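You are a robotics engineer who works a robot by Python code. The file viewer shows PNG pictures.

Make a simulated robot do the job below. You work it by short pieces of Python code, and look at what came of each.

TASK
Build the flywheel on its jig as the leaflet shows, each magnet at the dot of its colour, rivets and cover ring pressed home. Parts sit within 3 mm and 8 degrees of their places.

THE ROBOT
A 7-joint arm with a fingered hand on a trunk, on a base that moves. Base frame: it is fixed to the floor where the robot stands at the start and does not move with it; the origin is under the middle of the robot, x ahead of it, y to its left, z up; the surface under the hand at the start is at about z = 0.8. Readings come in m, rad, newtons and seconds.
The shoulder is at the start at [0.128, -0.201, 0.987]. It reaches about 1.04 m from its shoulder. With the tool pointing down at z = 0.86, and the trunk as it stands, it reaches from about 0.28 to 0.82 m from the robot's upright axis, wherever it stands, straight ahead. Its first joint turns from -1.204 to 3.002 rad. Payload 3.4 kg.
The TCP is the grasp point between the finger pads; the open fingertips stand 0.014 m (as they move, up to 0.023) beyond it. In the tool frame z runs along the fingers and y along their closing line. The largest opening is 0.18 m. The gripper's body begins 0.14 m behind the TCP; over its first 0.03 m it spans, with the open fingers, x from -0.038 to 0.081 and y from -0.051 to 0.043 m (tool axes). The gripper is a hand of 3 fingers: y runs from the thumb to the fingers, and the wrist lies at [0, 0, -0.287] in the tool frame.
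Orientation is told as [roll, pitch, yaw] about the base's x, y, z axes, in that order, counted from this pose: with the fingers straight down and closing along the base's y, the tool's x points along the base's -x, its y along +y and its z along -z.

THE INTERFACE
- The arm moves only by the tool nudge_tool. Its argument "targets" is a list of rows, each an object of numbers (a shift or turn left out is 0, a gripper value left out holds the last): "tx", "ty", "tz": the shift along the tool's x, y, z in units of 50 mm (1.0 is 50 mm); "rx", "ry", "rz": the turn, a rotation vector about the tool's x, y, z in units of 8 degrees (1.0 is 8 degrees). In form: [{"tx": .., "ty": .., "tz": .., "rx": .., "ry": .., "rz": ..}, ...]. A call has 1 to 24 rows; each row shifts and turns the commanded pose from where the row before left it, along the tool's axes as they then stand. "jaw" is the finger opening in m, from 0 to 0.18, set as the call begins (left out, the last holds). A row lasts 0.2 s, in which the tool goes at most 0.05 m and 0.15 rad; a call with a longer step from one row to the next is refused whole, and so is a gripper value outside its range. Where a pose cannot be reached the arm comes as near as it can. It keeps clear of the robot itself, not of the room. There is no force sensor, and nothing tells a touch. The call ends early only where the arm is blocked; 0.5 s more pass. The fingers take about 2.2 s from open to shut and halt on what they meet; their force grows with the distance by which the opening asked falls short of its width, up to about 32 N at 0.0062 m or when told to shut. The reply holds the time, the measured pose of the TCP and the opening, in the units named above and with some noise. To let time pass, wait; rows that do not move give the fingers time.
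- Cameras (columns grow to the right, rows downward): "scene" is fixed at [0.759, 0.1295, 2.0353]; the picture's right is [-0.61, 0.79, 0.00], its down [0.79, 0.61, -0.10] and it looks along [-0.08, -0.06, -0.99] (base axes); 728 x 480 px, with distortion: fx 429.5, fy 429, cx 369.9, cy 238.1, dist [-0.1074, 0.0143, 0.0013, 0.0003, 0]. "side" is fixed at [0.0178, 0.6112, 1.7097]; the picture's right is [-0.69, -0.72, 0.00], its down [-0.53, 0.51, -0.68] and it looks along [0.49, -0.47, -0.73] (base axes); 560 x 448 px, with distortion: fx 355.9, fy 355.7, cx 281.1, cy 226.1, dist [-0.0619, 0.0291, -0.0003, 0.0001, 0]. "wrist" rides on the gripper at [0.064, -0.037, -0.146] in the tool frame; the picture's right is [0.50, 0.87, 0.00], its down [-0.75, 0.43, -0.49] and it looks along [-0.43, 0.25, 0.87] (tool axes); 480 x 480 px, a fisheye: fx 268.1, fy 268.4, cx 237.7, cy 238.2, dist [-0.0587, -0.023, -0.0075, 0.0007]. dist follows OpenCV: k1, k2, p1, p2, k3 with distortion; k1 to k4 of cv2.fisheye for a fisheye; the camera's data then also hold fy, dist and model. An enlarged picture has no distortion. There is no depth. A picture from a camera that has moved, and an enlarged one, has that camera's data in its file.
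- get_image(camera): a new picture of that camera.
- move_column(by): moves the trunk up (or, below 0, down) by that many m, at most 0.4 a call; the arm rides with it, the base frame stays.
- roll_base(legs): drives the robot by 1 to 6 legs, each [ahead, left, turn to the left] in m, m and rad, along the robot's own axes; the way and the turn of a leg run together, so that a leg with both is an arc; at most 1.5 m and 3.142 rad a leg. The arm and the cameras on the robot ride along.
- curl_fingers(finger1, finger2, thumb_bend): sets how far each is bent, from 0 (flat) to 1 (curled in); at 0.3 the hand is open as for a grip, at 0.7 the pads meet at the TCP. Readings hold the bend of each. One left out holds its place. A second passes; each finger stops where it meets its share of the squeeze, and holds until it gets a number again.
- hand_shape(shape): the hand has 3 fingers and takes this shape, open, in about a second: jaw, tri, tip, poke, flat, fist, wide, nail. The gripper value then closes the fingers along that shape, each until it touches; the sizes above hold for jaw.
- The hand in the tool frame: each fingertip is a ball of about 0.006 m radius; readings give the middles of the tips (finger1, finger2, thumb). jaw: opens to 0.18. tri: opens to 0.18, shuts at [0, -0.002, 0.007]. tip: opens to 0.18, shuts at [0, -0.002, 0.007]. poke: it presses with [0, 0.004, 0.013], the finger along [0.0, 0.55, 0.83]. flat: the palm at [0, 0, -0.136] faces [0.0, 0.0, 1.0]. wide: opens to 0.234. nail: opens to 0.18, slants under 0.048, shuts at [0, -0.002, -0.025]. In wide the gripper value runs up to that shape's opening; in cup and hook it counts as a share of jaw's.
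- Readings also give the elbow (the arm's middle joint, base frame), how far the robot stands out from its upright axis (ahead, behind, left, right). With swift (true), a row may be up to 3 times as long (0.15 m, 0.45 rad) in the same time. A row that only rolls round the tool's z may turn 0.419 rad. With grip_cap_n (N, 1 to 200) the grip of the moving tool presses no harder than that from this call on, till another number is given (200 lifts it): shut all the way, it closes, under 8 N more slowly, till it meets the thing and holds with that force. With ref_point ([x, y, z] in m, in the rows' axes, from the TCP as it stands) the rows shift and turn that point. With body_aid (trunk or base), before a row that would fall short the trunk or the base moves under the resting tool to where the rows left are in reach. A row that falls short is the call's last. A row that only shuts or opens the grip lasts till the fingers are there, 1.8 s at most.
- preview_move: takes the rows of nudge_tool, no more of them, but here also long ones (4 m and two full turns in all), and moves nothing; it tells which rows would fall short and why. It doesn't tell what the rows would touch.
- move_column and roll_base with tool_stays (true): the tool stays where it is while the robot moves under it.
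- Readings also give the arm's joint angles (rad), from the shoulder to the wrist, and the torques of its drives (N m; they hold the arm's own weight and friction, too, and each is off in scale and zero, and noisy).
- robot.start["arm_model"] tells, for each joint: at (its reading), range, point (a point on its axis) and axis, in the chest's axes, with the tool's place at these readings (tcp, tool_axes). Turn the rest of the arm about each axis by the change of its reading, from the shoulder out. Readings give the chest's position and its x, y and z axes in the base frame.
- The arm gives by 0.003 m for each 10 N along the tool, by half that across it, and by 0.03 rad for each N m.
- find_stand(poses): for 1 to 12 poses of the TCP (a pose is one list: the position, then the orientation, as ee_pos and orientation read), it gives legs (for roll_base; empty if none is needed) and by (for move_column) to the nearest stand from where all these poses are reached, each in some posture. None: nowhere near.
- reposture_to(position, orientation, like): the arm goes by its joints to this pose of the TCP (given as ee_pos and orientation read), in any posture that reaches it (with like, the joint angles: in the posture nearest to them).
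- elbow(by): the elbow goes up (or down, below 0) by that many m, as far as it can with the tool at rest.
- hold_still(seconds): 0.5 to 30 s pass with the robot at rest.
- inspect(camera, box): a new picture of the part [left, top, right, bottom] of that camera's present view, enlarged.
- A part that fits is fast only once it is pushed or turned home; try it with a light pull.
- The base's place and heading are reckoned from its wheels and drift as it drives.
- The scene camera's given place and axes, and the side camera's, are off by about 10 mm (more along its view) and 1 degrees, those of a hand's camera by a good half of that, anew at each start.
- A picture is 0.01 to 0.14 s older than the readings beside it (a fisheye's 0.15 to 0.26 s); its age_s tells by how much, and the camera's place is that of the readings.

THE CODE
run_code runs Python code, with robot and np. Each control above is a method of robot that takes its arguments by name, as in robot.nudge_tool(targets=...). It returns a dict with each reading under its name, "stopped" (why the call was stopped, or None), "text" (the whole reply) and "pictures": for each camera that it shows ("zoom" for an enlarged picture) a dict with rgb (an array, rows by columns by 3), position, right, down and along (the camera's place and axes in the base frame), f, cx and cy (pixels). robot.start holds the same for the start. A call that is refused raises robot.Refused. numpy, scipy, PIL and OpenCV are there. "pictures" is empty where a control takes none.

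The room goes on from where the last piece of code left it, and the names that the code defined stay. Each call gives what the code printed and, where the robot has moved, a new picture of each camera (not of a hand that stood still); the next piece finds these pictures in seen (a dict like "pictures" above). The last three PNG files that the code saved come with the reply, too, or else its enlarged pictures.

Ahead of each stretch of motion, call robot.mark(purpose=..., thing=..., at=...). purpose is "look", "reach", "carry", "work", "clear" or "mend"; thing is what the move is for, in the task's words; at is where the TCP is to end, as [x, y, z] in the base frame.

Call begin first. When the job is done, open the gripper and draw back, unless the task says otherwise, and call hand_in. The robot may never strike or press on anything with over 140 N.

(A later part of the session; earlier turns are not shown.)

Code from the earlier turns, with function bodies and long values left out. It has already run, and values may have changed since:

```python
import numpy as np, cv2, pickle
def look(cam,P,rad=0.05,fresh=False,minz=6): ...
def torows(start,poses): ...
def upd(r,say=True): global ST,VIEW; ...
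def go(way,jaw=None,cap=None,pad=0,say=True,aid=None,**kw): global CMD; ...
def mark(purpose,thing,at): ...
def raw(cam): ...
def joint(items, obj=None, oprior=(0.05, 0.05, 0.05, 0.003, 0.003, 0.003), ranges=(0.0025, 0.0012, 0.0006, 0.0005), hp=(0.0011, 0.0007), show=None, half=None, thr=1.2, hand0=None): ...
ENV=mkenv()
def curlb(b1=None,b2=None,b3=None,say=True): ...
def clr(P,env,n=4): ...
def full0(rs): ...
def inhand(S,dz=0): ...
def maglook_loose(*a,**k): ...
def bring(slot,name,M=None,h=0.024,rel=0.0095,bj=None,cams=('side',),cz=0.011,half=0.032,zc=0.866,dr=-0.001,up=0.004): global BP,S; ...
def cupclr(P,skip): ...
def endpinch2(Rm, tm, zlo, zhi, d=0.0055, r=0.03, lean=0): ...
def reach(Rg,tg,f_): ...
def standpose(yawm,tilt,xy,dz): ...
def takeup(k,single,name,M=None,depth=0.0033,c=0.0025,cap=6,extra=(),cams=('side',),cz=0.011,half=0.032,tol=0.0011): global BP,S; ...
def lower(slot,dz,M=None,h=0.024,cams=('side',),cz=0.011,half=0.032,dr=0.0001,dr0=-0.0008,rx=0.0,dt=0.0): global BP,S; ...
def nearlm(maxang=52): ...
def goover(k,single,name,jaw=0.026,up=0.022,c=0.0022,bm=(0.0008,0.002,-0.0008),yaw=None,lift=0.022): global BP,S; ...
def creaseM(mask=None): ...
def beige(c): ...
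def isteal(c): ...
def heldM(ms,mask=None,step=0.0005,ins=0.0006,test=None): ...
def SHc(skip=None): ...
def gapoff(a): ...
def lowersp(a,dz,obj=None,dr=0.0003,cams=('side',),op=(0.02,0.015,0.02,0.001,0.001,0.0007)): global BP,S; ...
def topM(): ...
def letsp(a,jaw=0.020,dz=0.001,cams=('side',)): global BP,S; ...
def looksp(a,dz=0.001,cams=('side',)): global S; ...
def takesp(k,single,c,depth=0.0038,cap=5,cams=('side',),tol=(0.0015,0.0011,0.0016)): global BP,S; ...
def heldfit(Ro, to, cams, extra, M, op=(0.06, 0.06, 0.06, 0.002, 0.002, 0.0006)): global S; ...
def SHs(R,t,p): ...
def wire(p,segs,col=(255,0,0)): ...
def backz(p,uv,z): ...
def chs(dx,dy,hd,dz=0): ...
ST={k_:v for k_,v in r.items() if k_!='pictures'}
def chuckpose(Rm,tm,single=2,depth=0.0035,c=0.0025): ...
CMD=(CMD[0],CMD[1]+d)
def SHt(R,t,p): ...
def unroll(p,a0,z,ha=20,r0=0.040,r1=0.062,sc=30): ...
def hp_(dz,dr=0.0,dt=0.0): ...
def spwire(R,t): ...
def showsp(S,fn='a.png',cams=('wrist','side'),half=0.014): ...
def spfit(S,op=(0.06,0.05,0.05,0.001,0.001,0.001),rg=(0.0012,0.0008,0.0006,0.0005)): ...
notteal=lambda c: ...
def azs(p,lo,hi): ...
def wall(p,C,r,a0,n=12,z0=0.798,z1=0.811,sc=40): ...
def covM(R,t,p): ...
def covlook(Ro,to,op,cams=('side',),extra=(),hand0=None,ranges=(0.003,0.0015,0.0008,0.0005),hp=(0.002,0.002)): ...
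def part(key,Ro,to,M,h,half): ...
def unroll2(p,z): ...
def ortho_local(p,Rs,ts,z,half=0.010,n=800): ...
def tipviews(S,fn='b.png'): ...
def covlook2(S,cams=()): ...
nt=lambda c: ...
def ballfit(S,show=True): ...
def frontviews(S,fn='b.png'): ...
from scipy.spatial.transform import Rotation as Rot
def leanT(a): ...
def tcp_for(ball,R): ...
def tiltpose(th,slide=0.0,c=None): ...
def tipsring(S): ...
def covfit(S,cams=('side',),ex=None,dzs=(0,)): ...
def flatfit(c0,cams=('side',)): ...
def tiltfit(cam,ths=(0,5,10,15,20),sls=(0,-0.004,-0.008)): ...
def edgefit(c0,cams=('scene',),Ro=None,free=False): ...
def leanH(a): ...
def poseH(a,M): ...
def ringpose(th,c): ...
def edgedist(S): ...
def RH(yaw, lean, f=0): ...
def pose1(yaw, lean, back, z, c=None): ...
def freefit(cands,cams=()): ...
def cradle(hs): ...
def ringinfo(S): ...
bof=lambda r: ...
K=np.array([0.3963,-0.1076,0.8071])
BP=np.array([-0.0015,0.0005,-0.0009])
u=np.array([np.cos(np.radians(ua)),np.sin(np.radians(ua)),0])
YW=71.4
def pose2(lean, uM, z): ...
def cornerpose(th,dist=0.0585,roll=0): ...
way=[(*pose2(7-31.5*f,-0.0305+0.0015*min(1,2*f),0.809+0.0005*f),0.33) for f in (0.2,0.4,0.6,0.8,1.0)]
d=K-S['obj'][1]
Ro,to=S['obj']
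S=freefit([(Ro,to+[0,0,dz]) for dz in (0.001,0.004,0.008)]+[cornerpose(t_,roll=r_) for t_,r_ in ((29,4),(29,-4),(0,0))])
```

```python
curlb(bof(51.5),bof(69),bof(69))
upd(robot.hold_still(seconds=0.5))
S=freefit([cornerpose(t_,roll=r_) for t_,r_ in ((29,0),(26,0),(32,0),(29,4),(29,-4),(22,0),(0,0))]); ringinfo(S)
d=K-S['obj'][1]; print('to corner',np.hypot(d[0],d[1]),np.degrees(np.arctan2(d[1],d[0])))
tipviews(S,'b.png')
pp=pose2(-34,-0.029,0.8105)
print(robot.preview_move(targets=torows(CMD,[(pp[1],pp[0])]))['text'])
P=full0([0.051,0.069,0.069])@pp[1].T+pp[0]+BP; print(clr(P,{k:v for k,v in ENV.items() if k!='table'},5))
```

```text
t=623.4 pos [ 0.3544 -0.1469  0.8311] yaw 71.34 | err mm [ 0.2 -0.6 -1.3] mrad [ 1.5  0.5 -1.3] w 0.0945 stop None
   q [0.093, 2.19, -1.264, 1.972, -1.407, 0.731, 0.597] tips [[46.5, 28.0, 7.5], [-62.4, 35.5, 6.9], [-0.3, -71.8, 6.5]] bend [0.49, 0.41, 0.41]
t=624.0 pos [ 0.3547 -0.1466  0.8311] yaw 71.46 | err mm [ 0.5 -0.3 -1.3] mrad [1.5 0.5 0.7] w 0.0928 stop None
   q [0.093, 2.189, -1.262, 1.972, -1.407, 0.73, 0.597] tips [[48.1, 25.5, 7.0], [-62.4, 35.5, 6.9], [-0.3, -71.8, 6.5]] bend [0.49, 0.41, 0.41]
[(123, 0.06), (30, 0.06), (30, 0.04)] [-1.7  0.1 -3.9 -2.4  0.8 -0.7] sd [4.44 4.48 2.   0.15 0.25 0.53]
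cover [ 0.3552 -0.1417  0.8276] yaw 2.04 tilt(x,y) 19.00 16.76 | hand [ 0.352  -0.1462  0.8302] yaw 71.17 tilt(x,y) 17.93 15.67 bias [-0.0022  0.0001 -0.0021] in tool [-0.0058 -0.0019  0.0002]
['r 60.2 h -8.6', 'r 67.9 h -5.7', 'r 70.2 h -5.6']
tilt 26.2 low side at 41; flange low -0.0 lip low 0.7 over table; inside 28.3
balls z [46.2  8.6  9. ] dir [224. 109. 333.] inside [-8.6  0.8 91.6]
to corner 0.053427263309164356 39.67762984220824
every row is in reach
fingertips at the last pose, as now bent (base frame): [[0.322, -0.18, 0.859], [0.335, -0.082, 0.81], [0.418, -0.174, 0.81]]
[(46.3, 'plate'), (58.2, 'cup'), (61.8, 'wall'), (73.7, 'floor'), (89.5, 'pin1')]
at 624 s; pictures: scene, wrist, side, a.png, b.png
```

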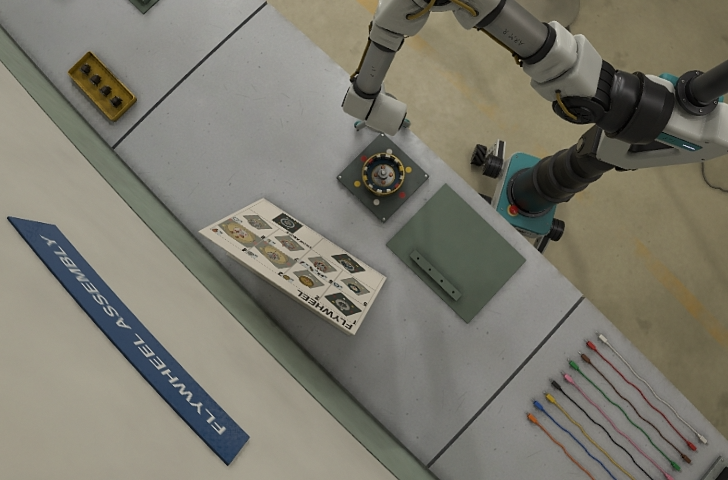

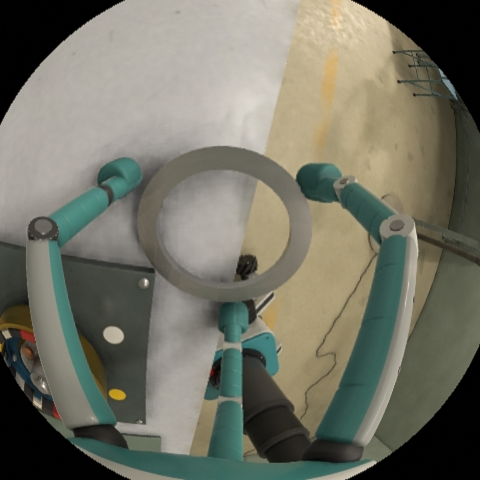

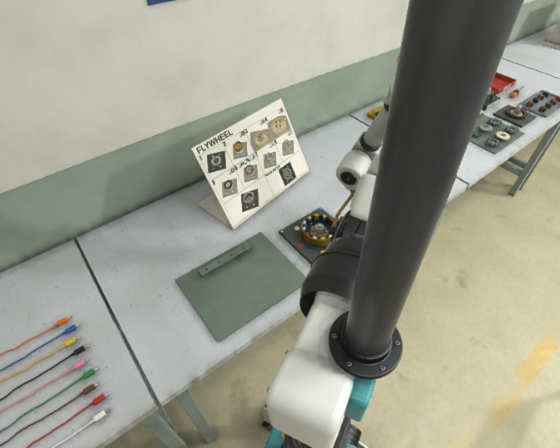

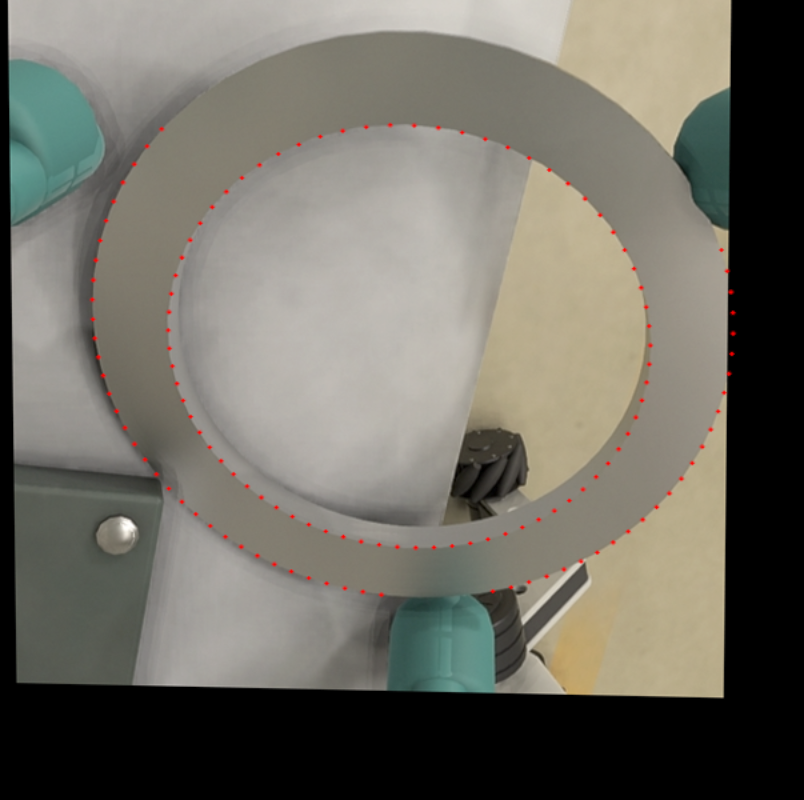

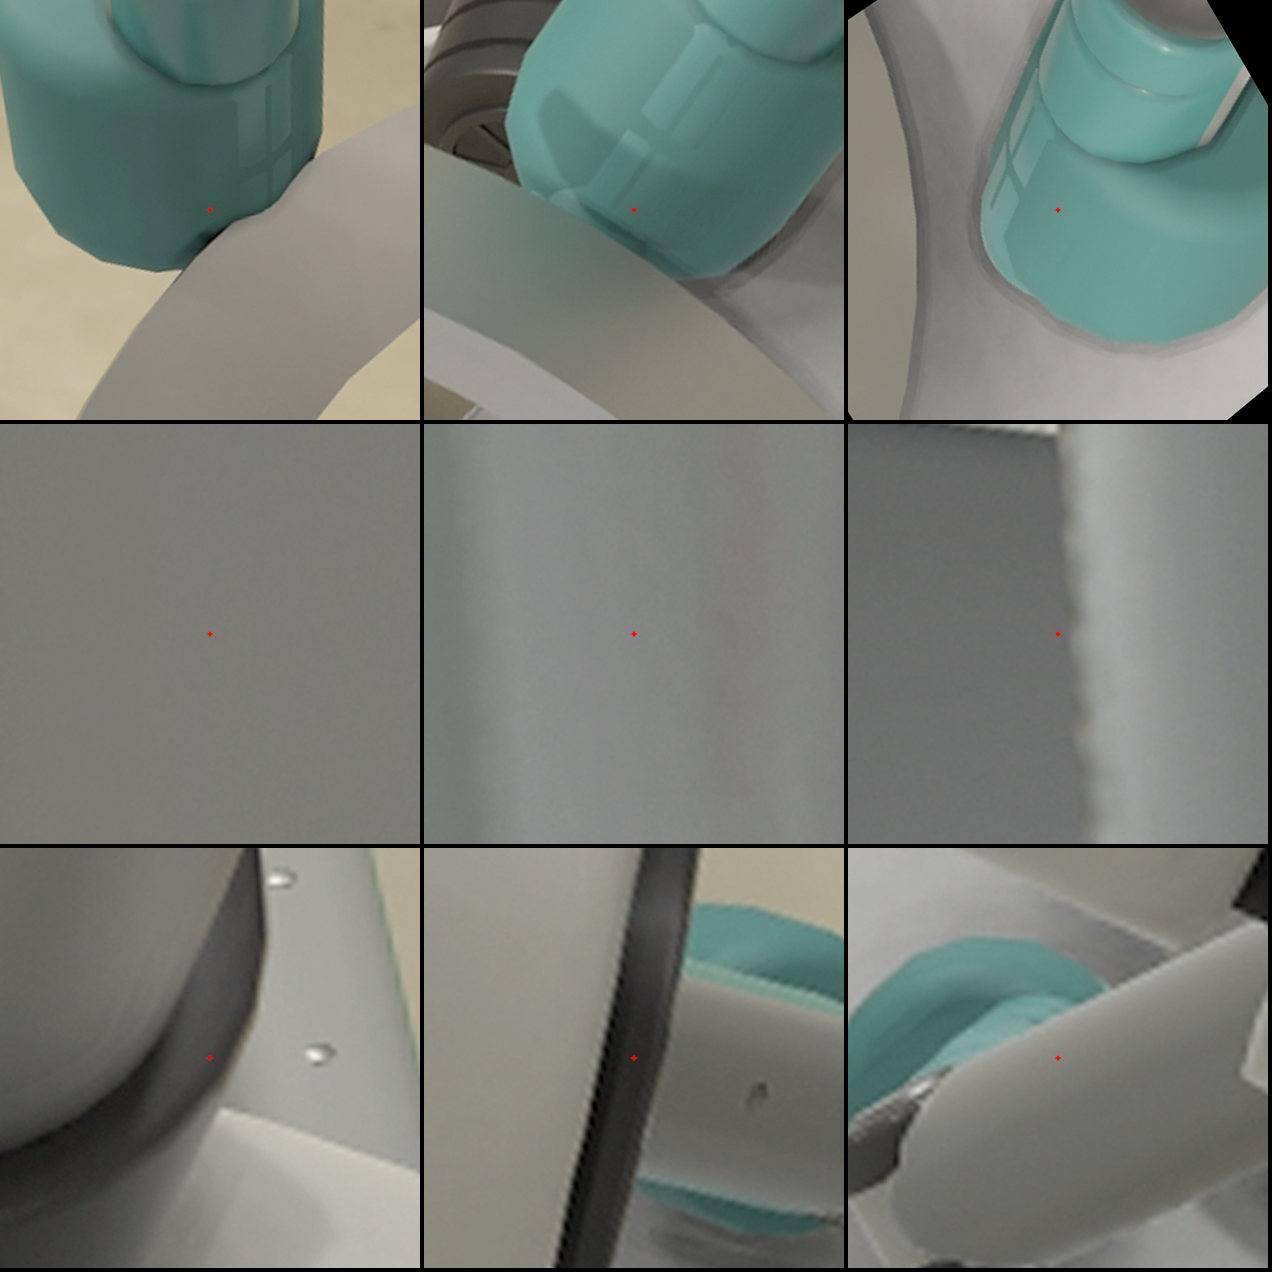

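```python
curlb(bof(47.5),None,None)
way=[(*pose2(-24.5-9.5*f,-0.029+0.0015*f,0.8115-0.0005*f),0.3) for f in (0.5,1.0)]
go(way,rnd=0.001,pad=3,cap=200)
S=freefit([cornerpose(t_,roll=r_) for t_,r_ in ((38,0),(35,0),(41,0),(38,4),(38,-4),(31,0),(0,0))]); ringinfo(S)
d=K-S['obj'][1]; print('to corner',np.hypot(d[0],d[1]),np.degrees(np.arctan2(d[1],d[0])))
tipviews(S,'b.png')
```

```text
t=625.6 pos [ 0.355  -0.1464  0.831 ] yaw 71.34 | err mm [ 0.8 -0.1 -1.4] mrad [ 1.5  0.5 -1.3] w 0.0925 stop None
   q [0.093, 2.189, -1.262, 1.972, -1.407, 0.73, 0.597] tips [[41.0, 28.0, 8.6], [-62.4, 35.5, 6.9], [-0.3, -71.8, 6.5]] bend [0.51, 0.41, 0.41]
t=627.9 pos [ 0.3586 -0.1444  0.8363] yaw 71.45 | err mm [ 0.4 -1.7 -0.1] mrad [ 0.5  4.1 -0.2] w 0.0908 stop None
   q [-0.047, 2.122, -1.051, 1.941, -1.477, 0.953, 0.747] tips [[42.2, 25.0, 7.8], [-60.6, 36.1, 7.9], [-0.3, -71.8, 6.5]] bend [0.51, 0.41, 0.41]
[(120, 0.04), (30, 0.07), (26, 0.05)] [-1.4  0.5 -1.9 -2.5  0.9 -0.8] sd [4.88 4.57 2.   0.15 0.2  0.51]
cover [ 0.3606 -0.1393  0.8378] yaw -0.78 tilt(x,y) 25.52 24.44 | hand [ 0.3563 -0.1437  0.8347] yaw 71.31 tilt(x,y) 24.33 21.24 bias [-0.0019 -0.001  -0.0017] in tool [-0.0031 -0.0013 -0.006 ]
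['r 51.4 h -17.2', 'r 69.2 h -10.1', 'r 70.7 h -12.1']
tilt 38.1 low side at 44; flange low 0.1 lip low 3.5 over table; inside 33.5
balls z [55.6  8.6  8.5] dir [221. 115. 329.] inside [-1.2  0.8 92.9]
to corner 0.04771425283318641 41.65262275283829
at 631 s; pictures: scene, wrist, side, a.png, b.png
```

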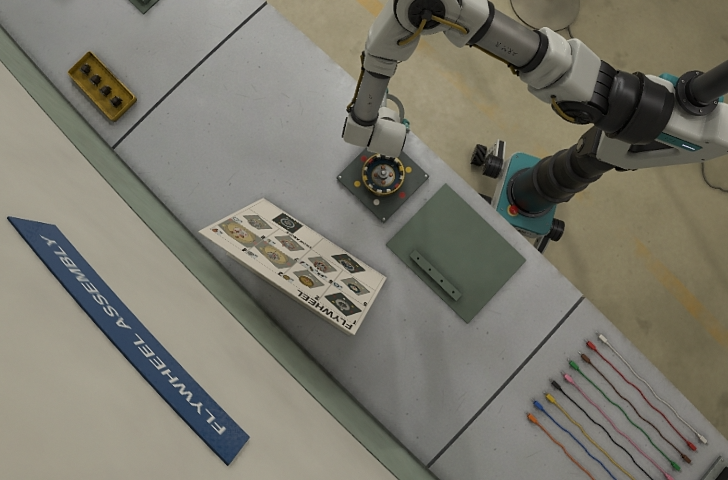

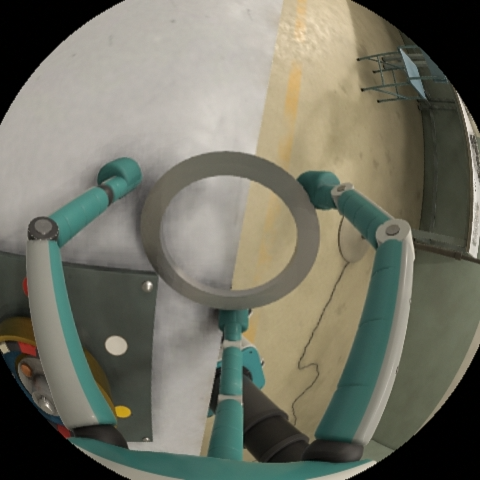

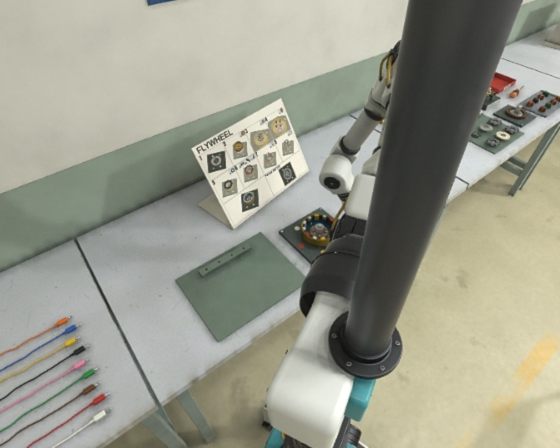

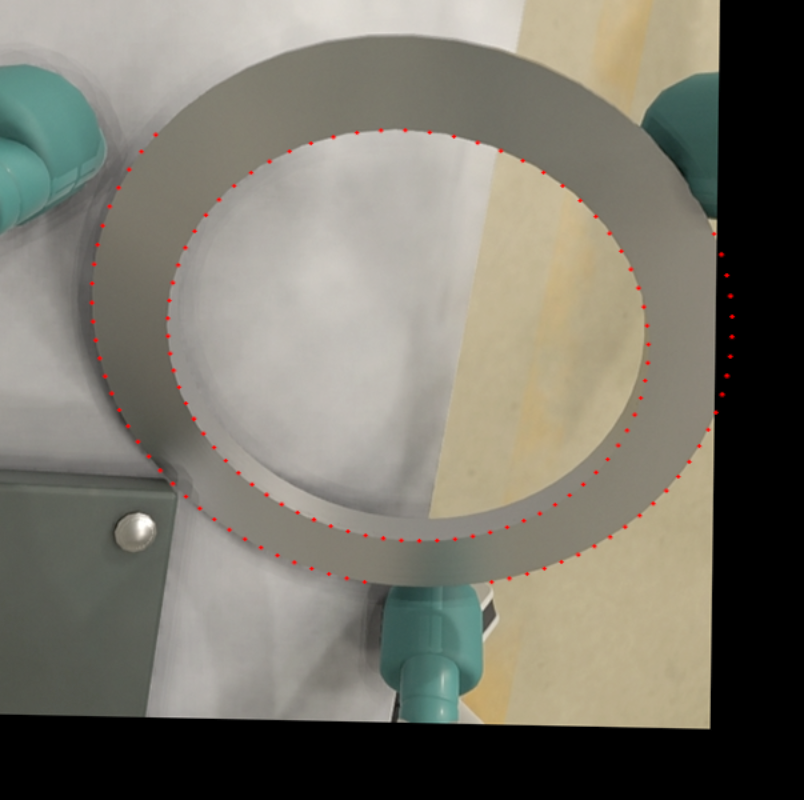

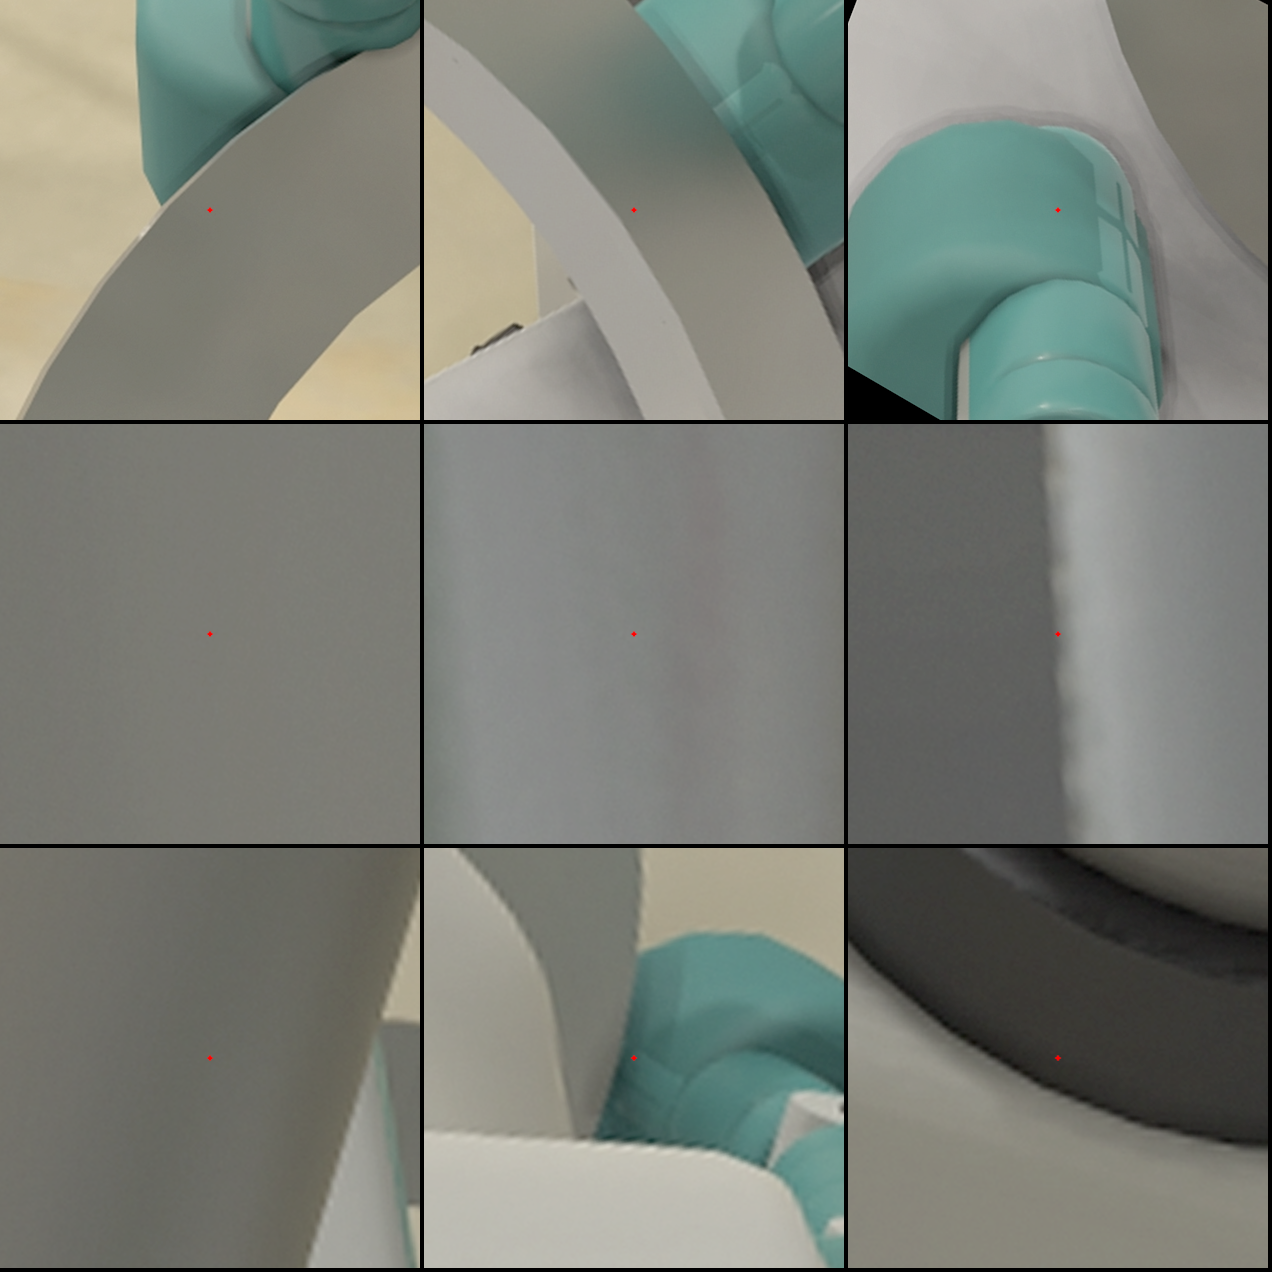

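```python
def quickfit(S,extra=()):
    p0=raw('wrist'); p=look('wrist',S['obj'][1],0.085); best=[]
    for Ro,to in [S['obj']]+list(extra):
        S1=joint([(p,covM,'obj',0.0002)],(Ro,to),oprior=(0.08,0.08,0.002,0.003,0.003,0.004),hp=(1e-5,1e-5),hand0=S['hand'][1],ranges=(0.005,0.003,0.002,0.001,0.0005)); best.append((S1['fit'][0][0]*np.exp(-S1['fit'][0][1]/0.08),S1))
    S1=max(best,key=lambda x:x[0])[1]; R,t=S1['hand']; Ro,to=S1['obj']; S1['RI']=(R.T@Ro,R.T@(to-t))
    b=(np.array(ST['fingertips'])@R.T+t-to)@Ro; n=Ro[:,2]
    print(S1['fit'][0],'in tool',np.round(S1['RI'][1]*1000,1),'tilt %.1f at %.0f'%(np.degrees(np.arccos(n[2])),np.degrees(np.arctan2(n[1],n[0]))),['r %.1f h %.1f'%(np.hypot(x[0],x[1])*1000,x[2]*1000) for x in b])
    return S1
for k in range(2):
    upd(robot.hold_still(seconds=0.5))
    S2=quickfit(S,[cornerpose(t_,roll=r_) for t_,r_ in ((41,0),(44,0),(41,5),(41,-5),(35,0))])
tipviews(S2,'b.png')
```

```text
t=632.4 pos [ 0.3595 -0.1437  0.8353] yaw 71.45 | err mm [ 1.3 -1.  -1.1] mrad [ 0.5  4.1 -0.2] w 0.0829 stop None
   q [-0.047, 2.122, -1.049, 1.941, -1.477, 0.953, 0.747] tips [[39.2, 18.3, 6.6], [-59.9, 36.5, 6.7], [-0.3, -71.8, 6.5]] bend [0.54, 0.42, 0.41]
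(129, 0.06) in tool [ -4.3  -0.8 -12.5] tilt 44.5 at 43 ['r 43.3 h -27.3', 'r 68.6 h -12.4', 'r 72.2 h -14.3']
t=634.1 pos [ 0.3593 -0.1458  0.8361] yaw 71.41 | err mm [ 1.1 -3.1 -0.3] mrad [-2.4  4.8 -0.2] w 0.0957 stop None
   q [-0.047, 2.122, -1.051, 1.941, -1.477, 0.953, 0.747] tips [[43.3, 31.0, 8.1], [-59.9, 36.5, 6.7], [-0.3, -71.8, 6.5]] bend [0.5, 0.42, 0.41]
(130, 0.06) in tool [-4.2 -0.3 -5.1] tilt 36.9 at 43 ['r 56.2 h -15.7', 'r 67.1 h -9.6', 'r 71.7 h -11.0']
at 635 s; pictures: scene, wrist, side, b.png
```

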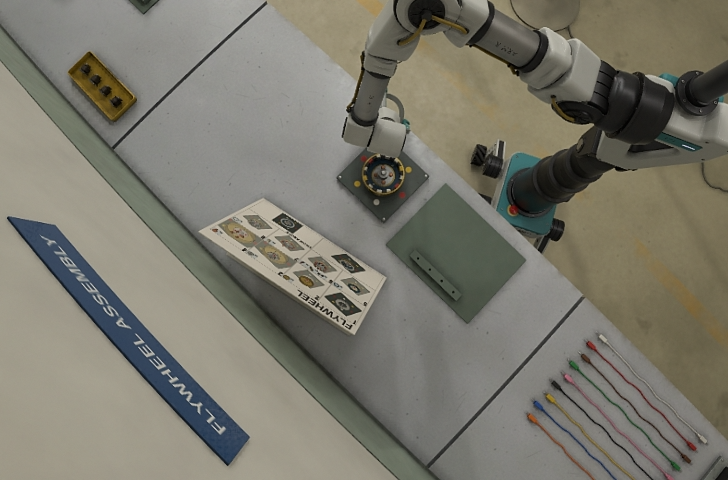

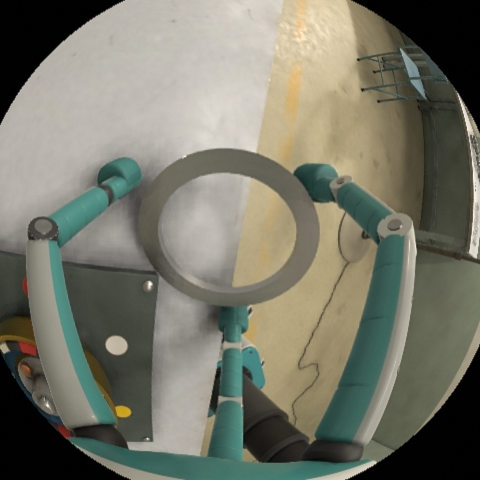

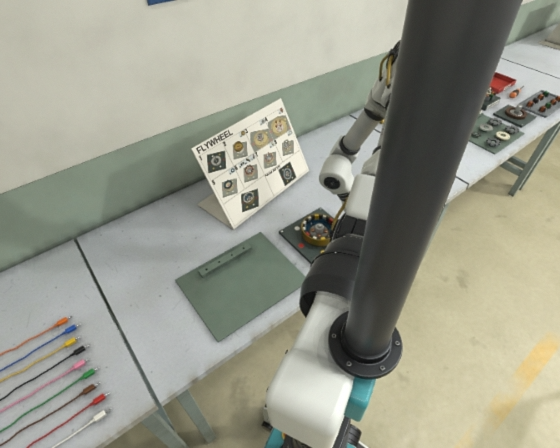

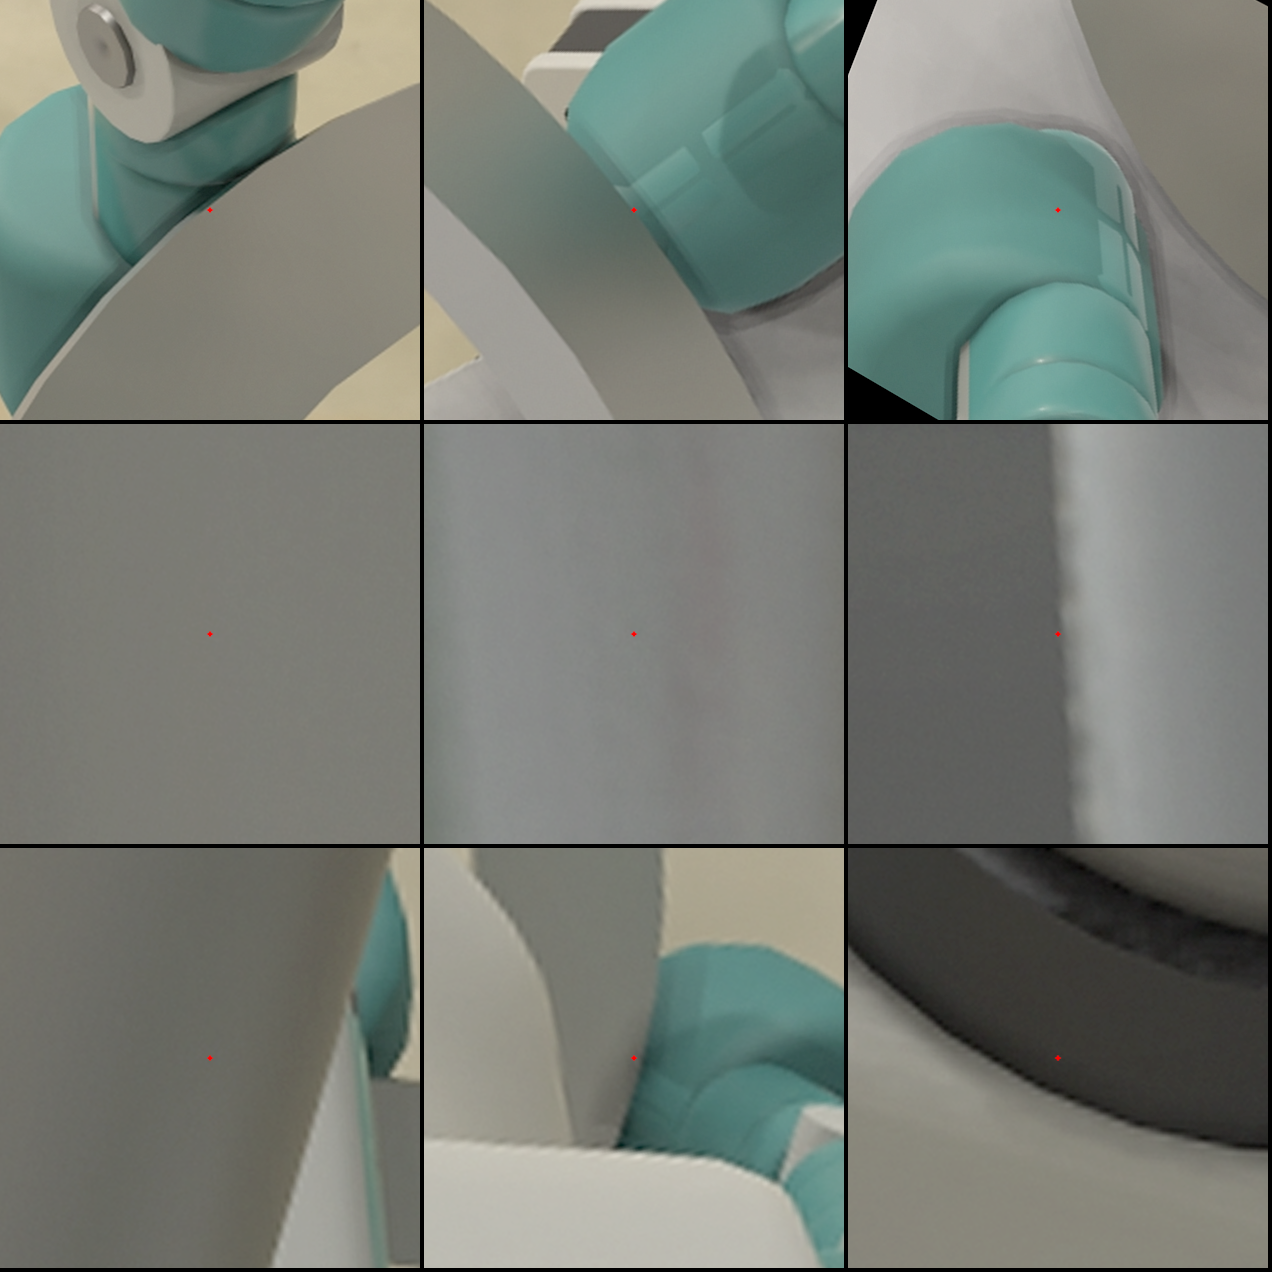

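```python
upd(robot.nudge_tool(targets=[dict(tx=0.0)]*3,grip_cap_n=4))
for k in range(3):
    upd(robot.hold_still(seconds=0.5))
    S2=quickfit(S,[cornerpose(t_,roll=r_) for t_,r_ in ((41,0),(44,0),(39,5),(39,-5),(35,0))])
```

```text
t=636.0 pos [ 0.3598 -0.1454  0.8359] yaw 71.40 | err mm [ 1.6 -2.7 -0.5] mrad [ 0.3  3.3 -0.7] w 0.0947 stop None
   q [-0.047, 2.122, -1.049, 1.941, -1.477, 0.953, 0.747] tips [[39.8, 30.8, 7.5], [-59.8, 35.5, 7.8], [-0.3, -71.8, 6.5]] bend [0.51, 0.42, 0.41]
t=636.5 pos [ 0.3597 -0.1454  0.8359] yaw 71.40 | err mm [ 1.5 -2.7 -0.5] mrad [ 0.3  3.3 -0.7] w 0.0947 stop None
   q [-0.047, 2.121, -1.049, 1.941, -1.477, 0.953, 0.747] tips [[39.8, 30.8, 7.5], [-59.8, 35.5, 7.8], [-0.3, -71.8, 6.5]] bend [0.51, 0.42, 0.41]
(131, 0.06) in tool [-6.2  3.  -8.1] tilt 39.7 at 38 ['r 52.1 h -20.7', 'r 62.8 h -15.3', 'r 75.9 h -8.7']
t=637.1 pos [ 0.3597 -0.1454  0.8359] yaw 71.40 | err mm [ 1.5 -2.7 -0.5] mrad [ 0.3  3.3 -0.7] w 0.0947 stop None
   q [-0.047, 2.122, -1.049, 1.941, -1.477, 0.953, 0.747] tips [[39.8, 30.8, 7.5], [-59.8, 35.5, 7.8], [-0.3, -71.8, 6.5]] bend [0.51, 0.42, 0.41]
(131, 0.05) in tool [-6.3  2.9 -8.1] tilt 39.7 at 38 ['r 52.1 h -20.6', 'r 62.8 h -15.2', 'r 75.9 h -8.7']
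t=637.6 pos [ 0.3597 -0.1455  0.8359] yaw 71.40 | err mm [ 1.5 -2.8 -0.5] mrad [ 0.3  3.3 -0.7] w 0.0947 stop None
   q [-0.047, 2.122, -1.049, 1.941, -1.477, 0.953, 0.747] tips [[39.8, 30.8, 7.5], [-59.8, 35.5, 7.8], [-0.3, -71.8, 6.5]] bend [0.51, 0.42, 0.41]
(131, 0.05) in tool [-6.3  2.9 -8.1] tilt 39.7 at 38 ['r 52.1 h -20.6', 'r 62.8 h -15.2', 'r 75.9 h -8.7']
at 638 s; pictures: scene, wrist, side, 3686_zoom.png, 3689_zoom.png, 3692_zoom.png
```

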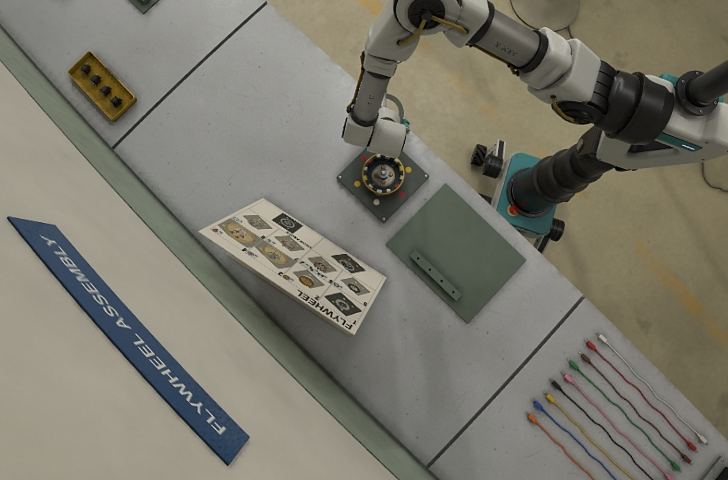

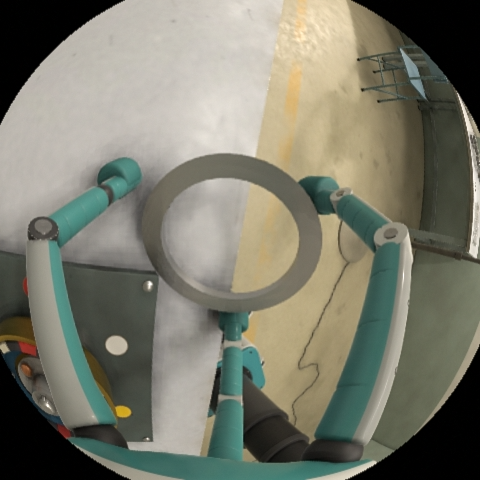

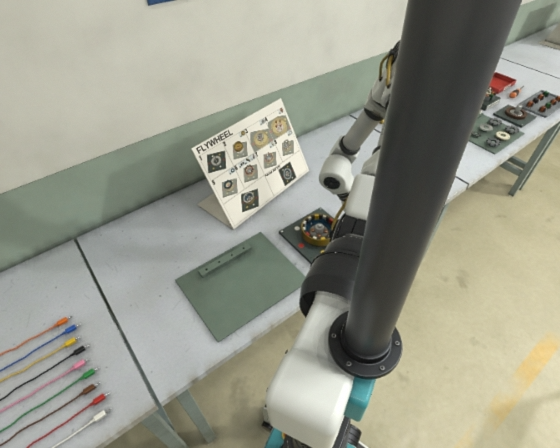

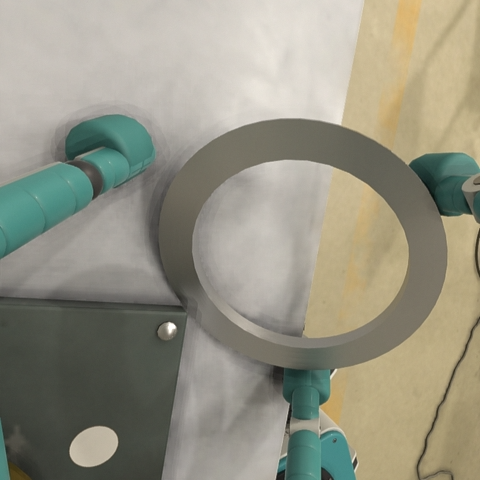

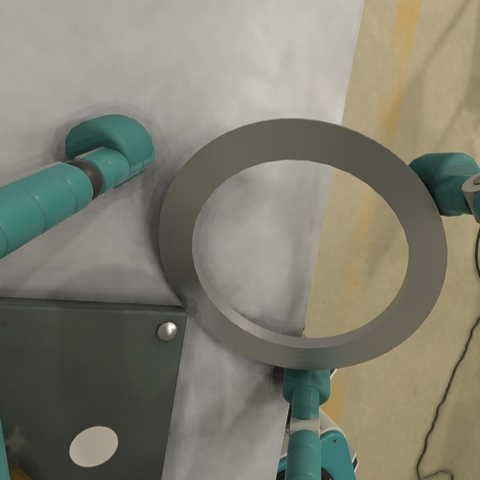

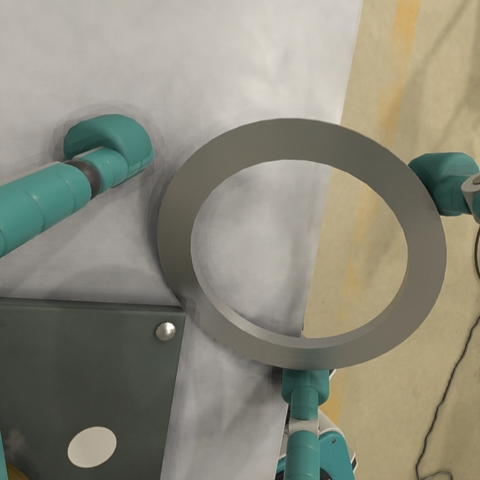

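```python
curlb(None,bof(63),bof(55.5))
for k in range(3):
    upd(robot.hold_still(seconds=0.5))
    Ro,to=S2['obj']
    S2=quickfit(S2,[(Ro,to+[0,0,0.004])]+[cornerpose(t_,roll=r_) for t_,r_ in ((39,0),(39,6),(39,-6),(35,0))])
tipviews(S2,'b.png')
```

```text
t=639.0 pos [ 0.3597 -0.1454  0.8359] yaw 71.40 | err mm [ 1.5 -2.7 -0.5] mrad [ 0.3  3.3 -0.7] w 0.084 stop None
   q [-0.047, 2.121, -1.049, 1.941, -1.477, 0.953, 0.747] tips [[40.9, 30.6, 8.0], [-58.3, 34.5, 8.7], [-0.4, -60.1, 6.6]] bend [0.51, 0.43, 0.46]
t=639.5 pos [ 0.3598 -0.1454  0.8359] yaw 71.40 | err mm [ 1.6 -2.7 -0.5] mrad [ 0.3  3.3 -0.7] w 0.0826 stop None
   q [-0.047, 2.121, -1.049, 1.941, -1.477, 0.953, 0.749] tips [[40.9, 30.6, 8.0], [-57.9, 34.4, 8.2], [0.2, -58.6, 7.0]] bend [0.51, 0.43, 0.47]
(126, 0.05) in tool [-6.1  2.8 -8.2] tilt 39.8 at 37 ['r 52.8 h -21.4', 'r 60.8 h -15.9', 'r 62.8 h -10.2']
t=640.0 pos [ 0.3598 -0.1455  0.8358] yaw 71.35 | err mm [ 1.6 -2.8 -0.6] mrad [-1.2  5.5 -1.7] w 0.0819 stop None
   q [-0.047, 2.121, -1.049, 1.941, -1.477, 0.953, 0.749] tips [[39.6, 31.6, 8.2], [-57.9, 33.7, 6.9], [0.3, -57.3, 6.9]] bend [0.51, 0.43, 0.47]
(126, 0.05) in tool [-6.4  3.4 -8.4] tilt 40.0 at 36 ['r 52.1 h -21.8', 'r 59.8 h -15.2', 'r 62.2 h -9.8']
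t=640.5 pos [ 0.3597 -0.1454  0.8357] yaw 71.35 | err mm [ 1.5 -2.7 -0.7] mrad [-1.2  5.5 -1.7] w 0.0824 stop None
   q [-0.047, 2.121, -1.049, 1.941, -1.477, 0.953, 0.749] tips [[40.6, 29.3, 8.7], [-55.5, 32.9, 9.2], [-0.1, -58.6, 5.2]] bend [0.51, 0.44, 0.48]
(126, 0.06) in tool [-5.3  2.7 -8.6] tilt 40.0 at 36 ['r 51.1 h -22.3', 'r 58.6 h -17.6', 'r 62.5 h -8.1']
at 640 s; pictures: scene, wrist, side, b.png
```

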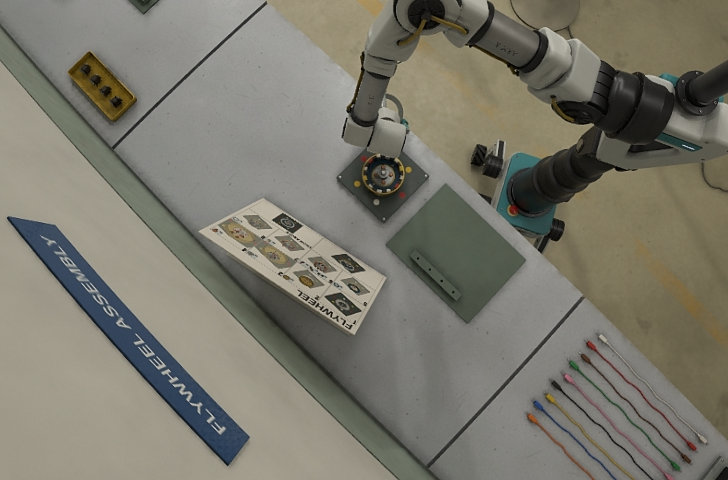

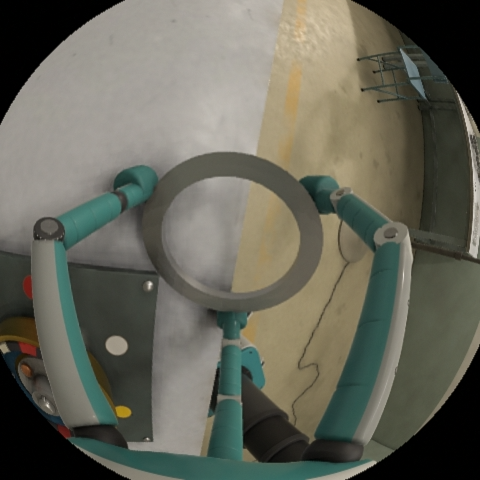

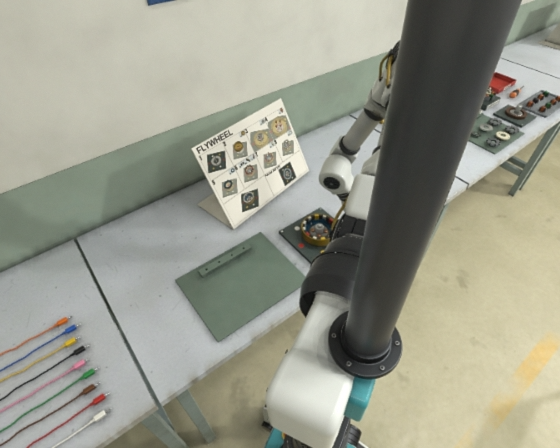

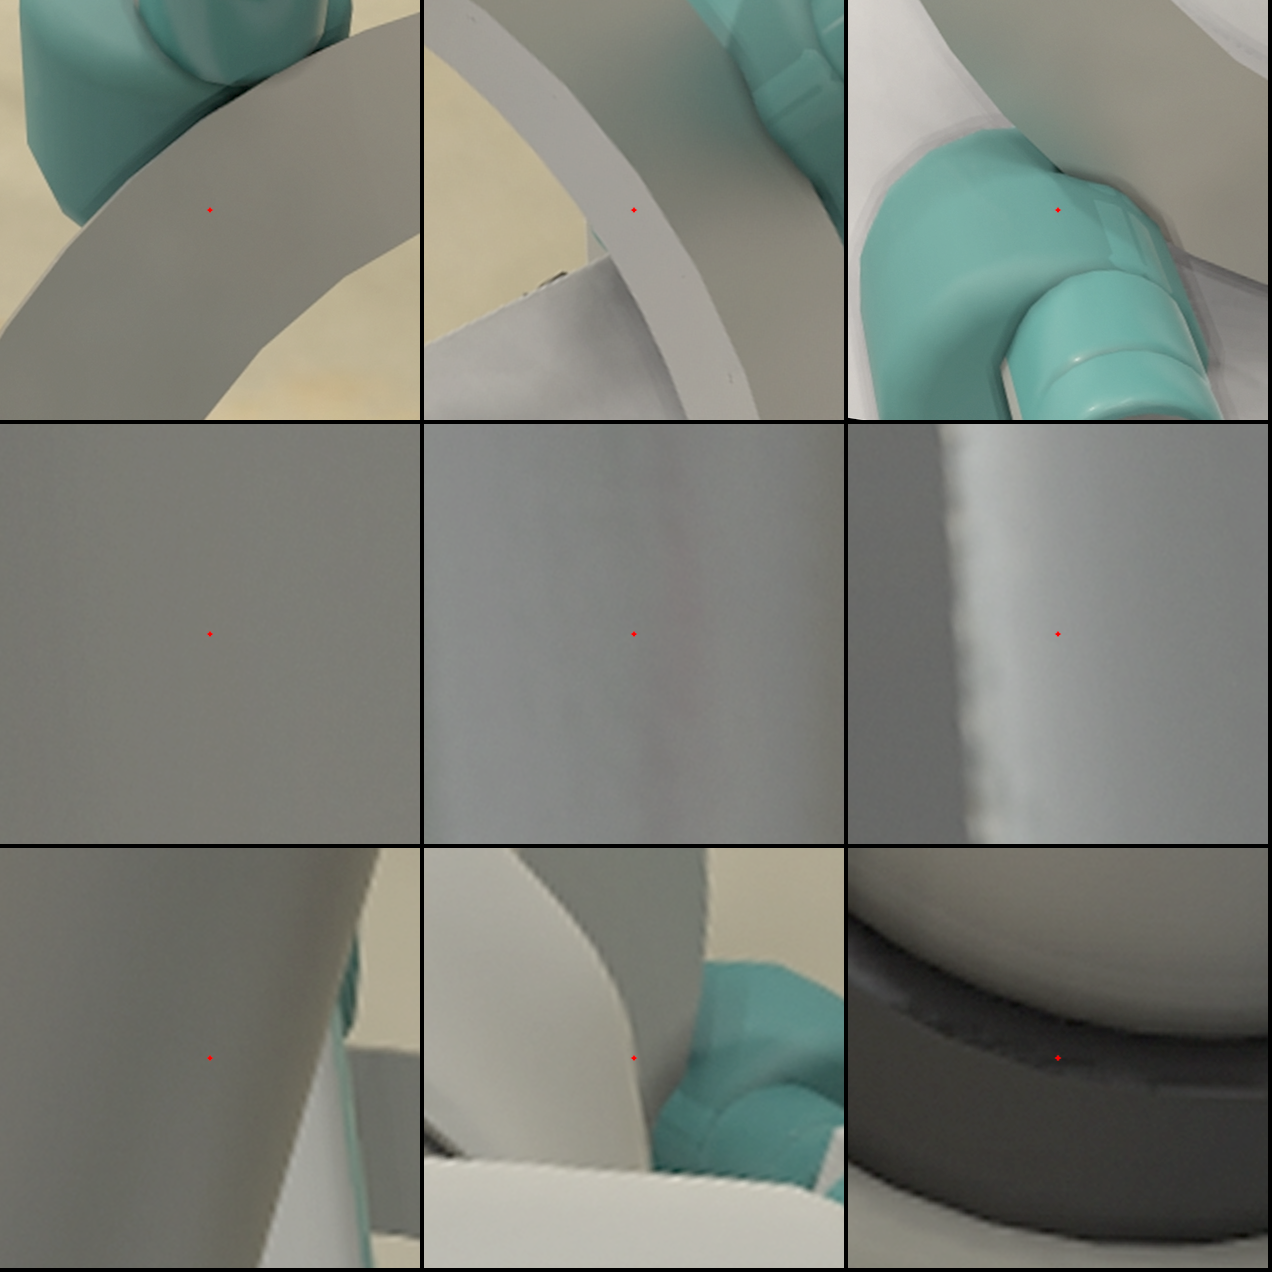

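```python
RIc=S2['RI']; BP=np.array([-0.002,-0.0008,-0.0015])
Ro=CMD[0]@RIc[0]; to=CMD[1]+CMD[0]@RIc[1]
foot=to+Ro[:,2]*0+(lambda n:(np.array([n[0]*n[2],n[1]*n[2],-(1-n[2]**2)])/np.sqrt(1-n[2]**2)))(Ro[:,2])*0.0586
print('foot',foot+BP)
def about(pt,R,dp): 
    D=R@CMD[0].T; return pt+D@(CMD[1]-pt)+np.array(dp),R
way=[(*about(foot,RH(YW,-33),[-0.0004,-0.0004,0.003]),0.12),(*about(foot,RH(YW,-27),[-0.001,-0.001,0.009]),0.2)]
mark('carry','cover ring',[0.5002,-0.0232,0.885])
go(way,rnd=0.002,pad=3)
Ro,to=inhand(S2)
S=freefit([(Ro,to),(Ro,to-[0,0,0.004])]+[cornerpose(t_,roll=r_) for t_,r_ in ((30,0),(30,-5),(0,0))]); ringinfo(S)
upd(robot.hold_still(seconds=1.0)); S2=quickfit(S)
```

```text
foot [ 0.3947 -0.1079  0.8027]
t=642.2 pos [ 0.3554 -0.1477  0.8378] yaw 71.33 | err mm [ 0.8 -1.6 -0.9] mrad [-2.4  2.2 -1.1] w 0.0825 stop None
   q [0.058, 2.189, -1.208, 1.974, -1.422, 0.787, 0.637] tips [[40.6, 29.3, 8.7], [-56.7, 32.8, 9.0], [0.0, -59.0, 6.8]] bend [0.5, 0.44, 0.46]
[(116, 0.05), (30, 0.08), (30, 0.04)] [-1.9  0.1 -2.5 -2.2  2.  -0.4] sd [4.58 4.18 2.   0.16 0.22 0.53]
cover [ 0.3554 -0.1386  0.8431] yaw -2.47 tilt(x,y) 25.51 18.16 | hand [ 0.3529 -0.1461  0.8371] yaw 71.15 tilt(x,y) 19.71 17.37 bias [-0.0017  0.     -0.0016] in tool [-0.0048  0.0018 -0.0084]
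['r 51.1 h -22.3', 'r 60.5 h -17.3', 'r 62.1 h -9.4']
tilt 33.1 low side at 35; flange low 9.4 lip low 11.7 over table; inside 28.2
balls z [51.9 13.7 17.4] dir [220. 112. 328.] inside [-10.1   2.   79.7]
t=643.2 pos [ 0.3555 -0.1478  0.8379] yaw 71.33 | err mm [ 0.9 -1.7 -0.8] mrad [-2.4  2.2 -1.1] w 0.0825 stop None
   q [0.058, 2.189, -1.208, 1.974, -1.422, 0.787, 0.637] tips [[40.6, 29.3, 8.7], [-56.7, 32.8, 9.0], [0.0, -59.0, 6.8]] bend [0.5, 0.44, 0.46]
(126, 0.06) in tool [-4.8  1.7 -8.4] tilt 33.1 at 35 ['r 51.2 h -22.3', 'r 60.5 h -17.3', 'r 62.0 h -9.3']
at 643 s; pictures: scene, wrist, side, a.png
```

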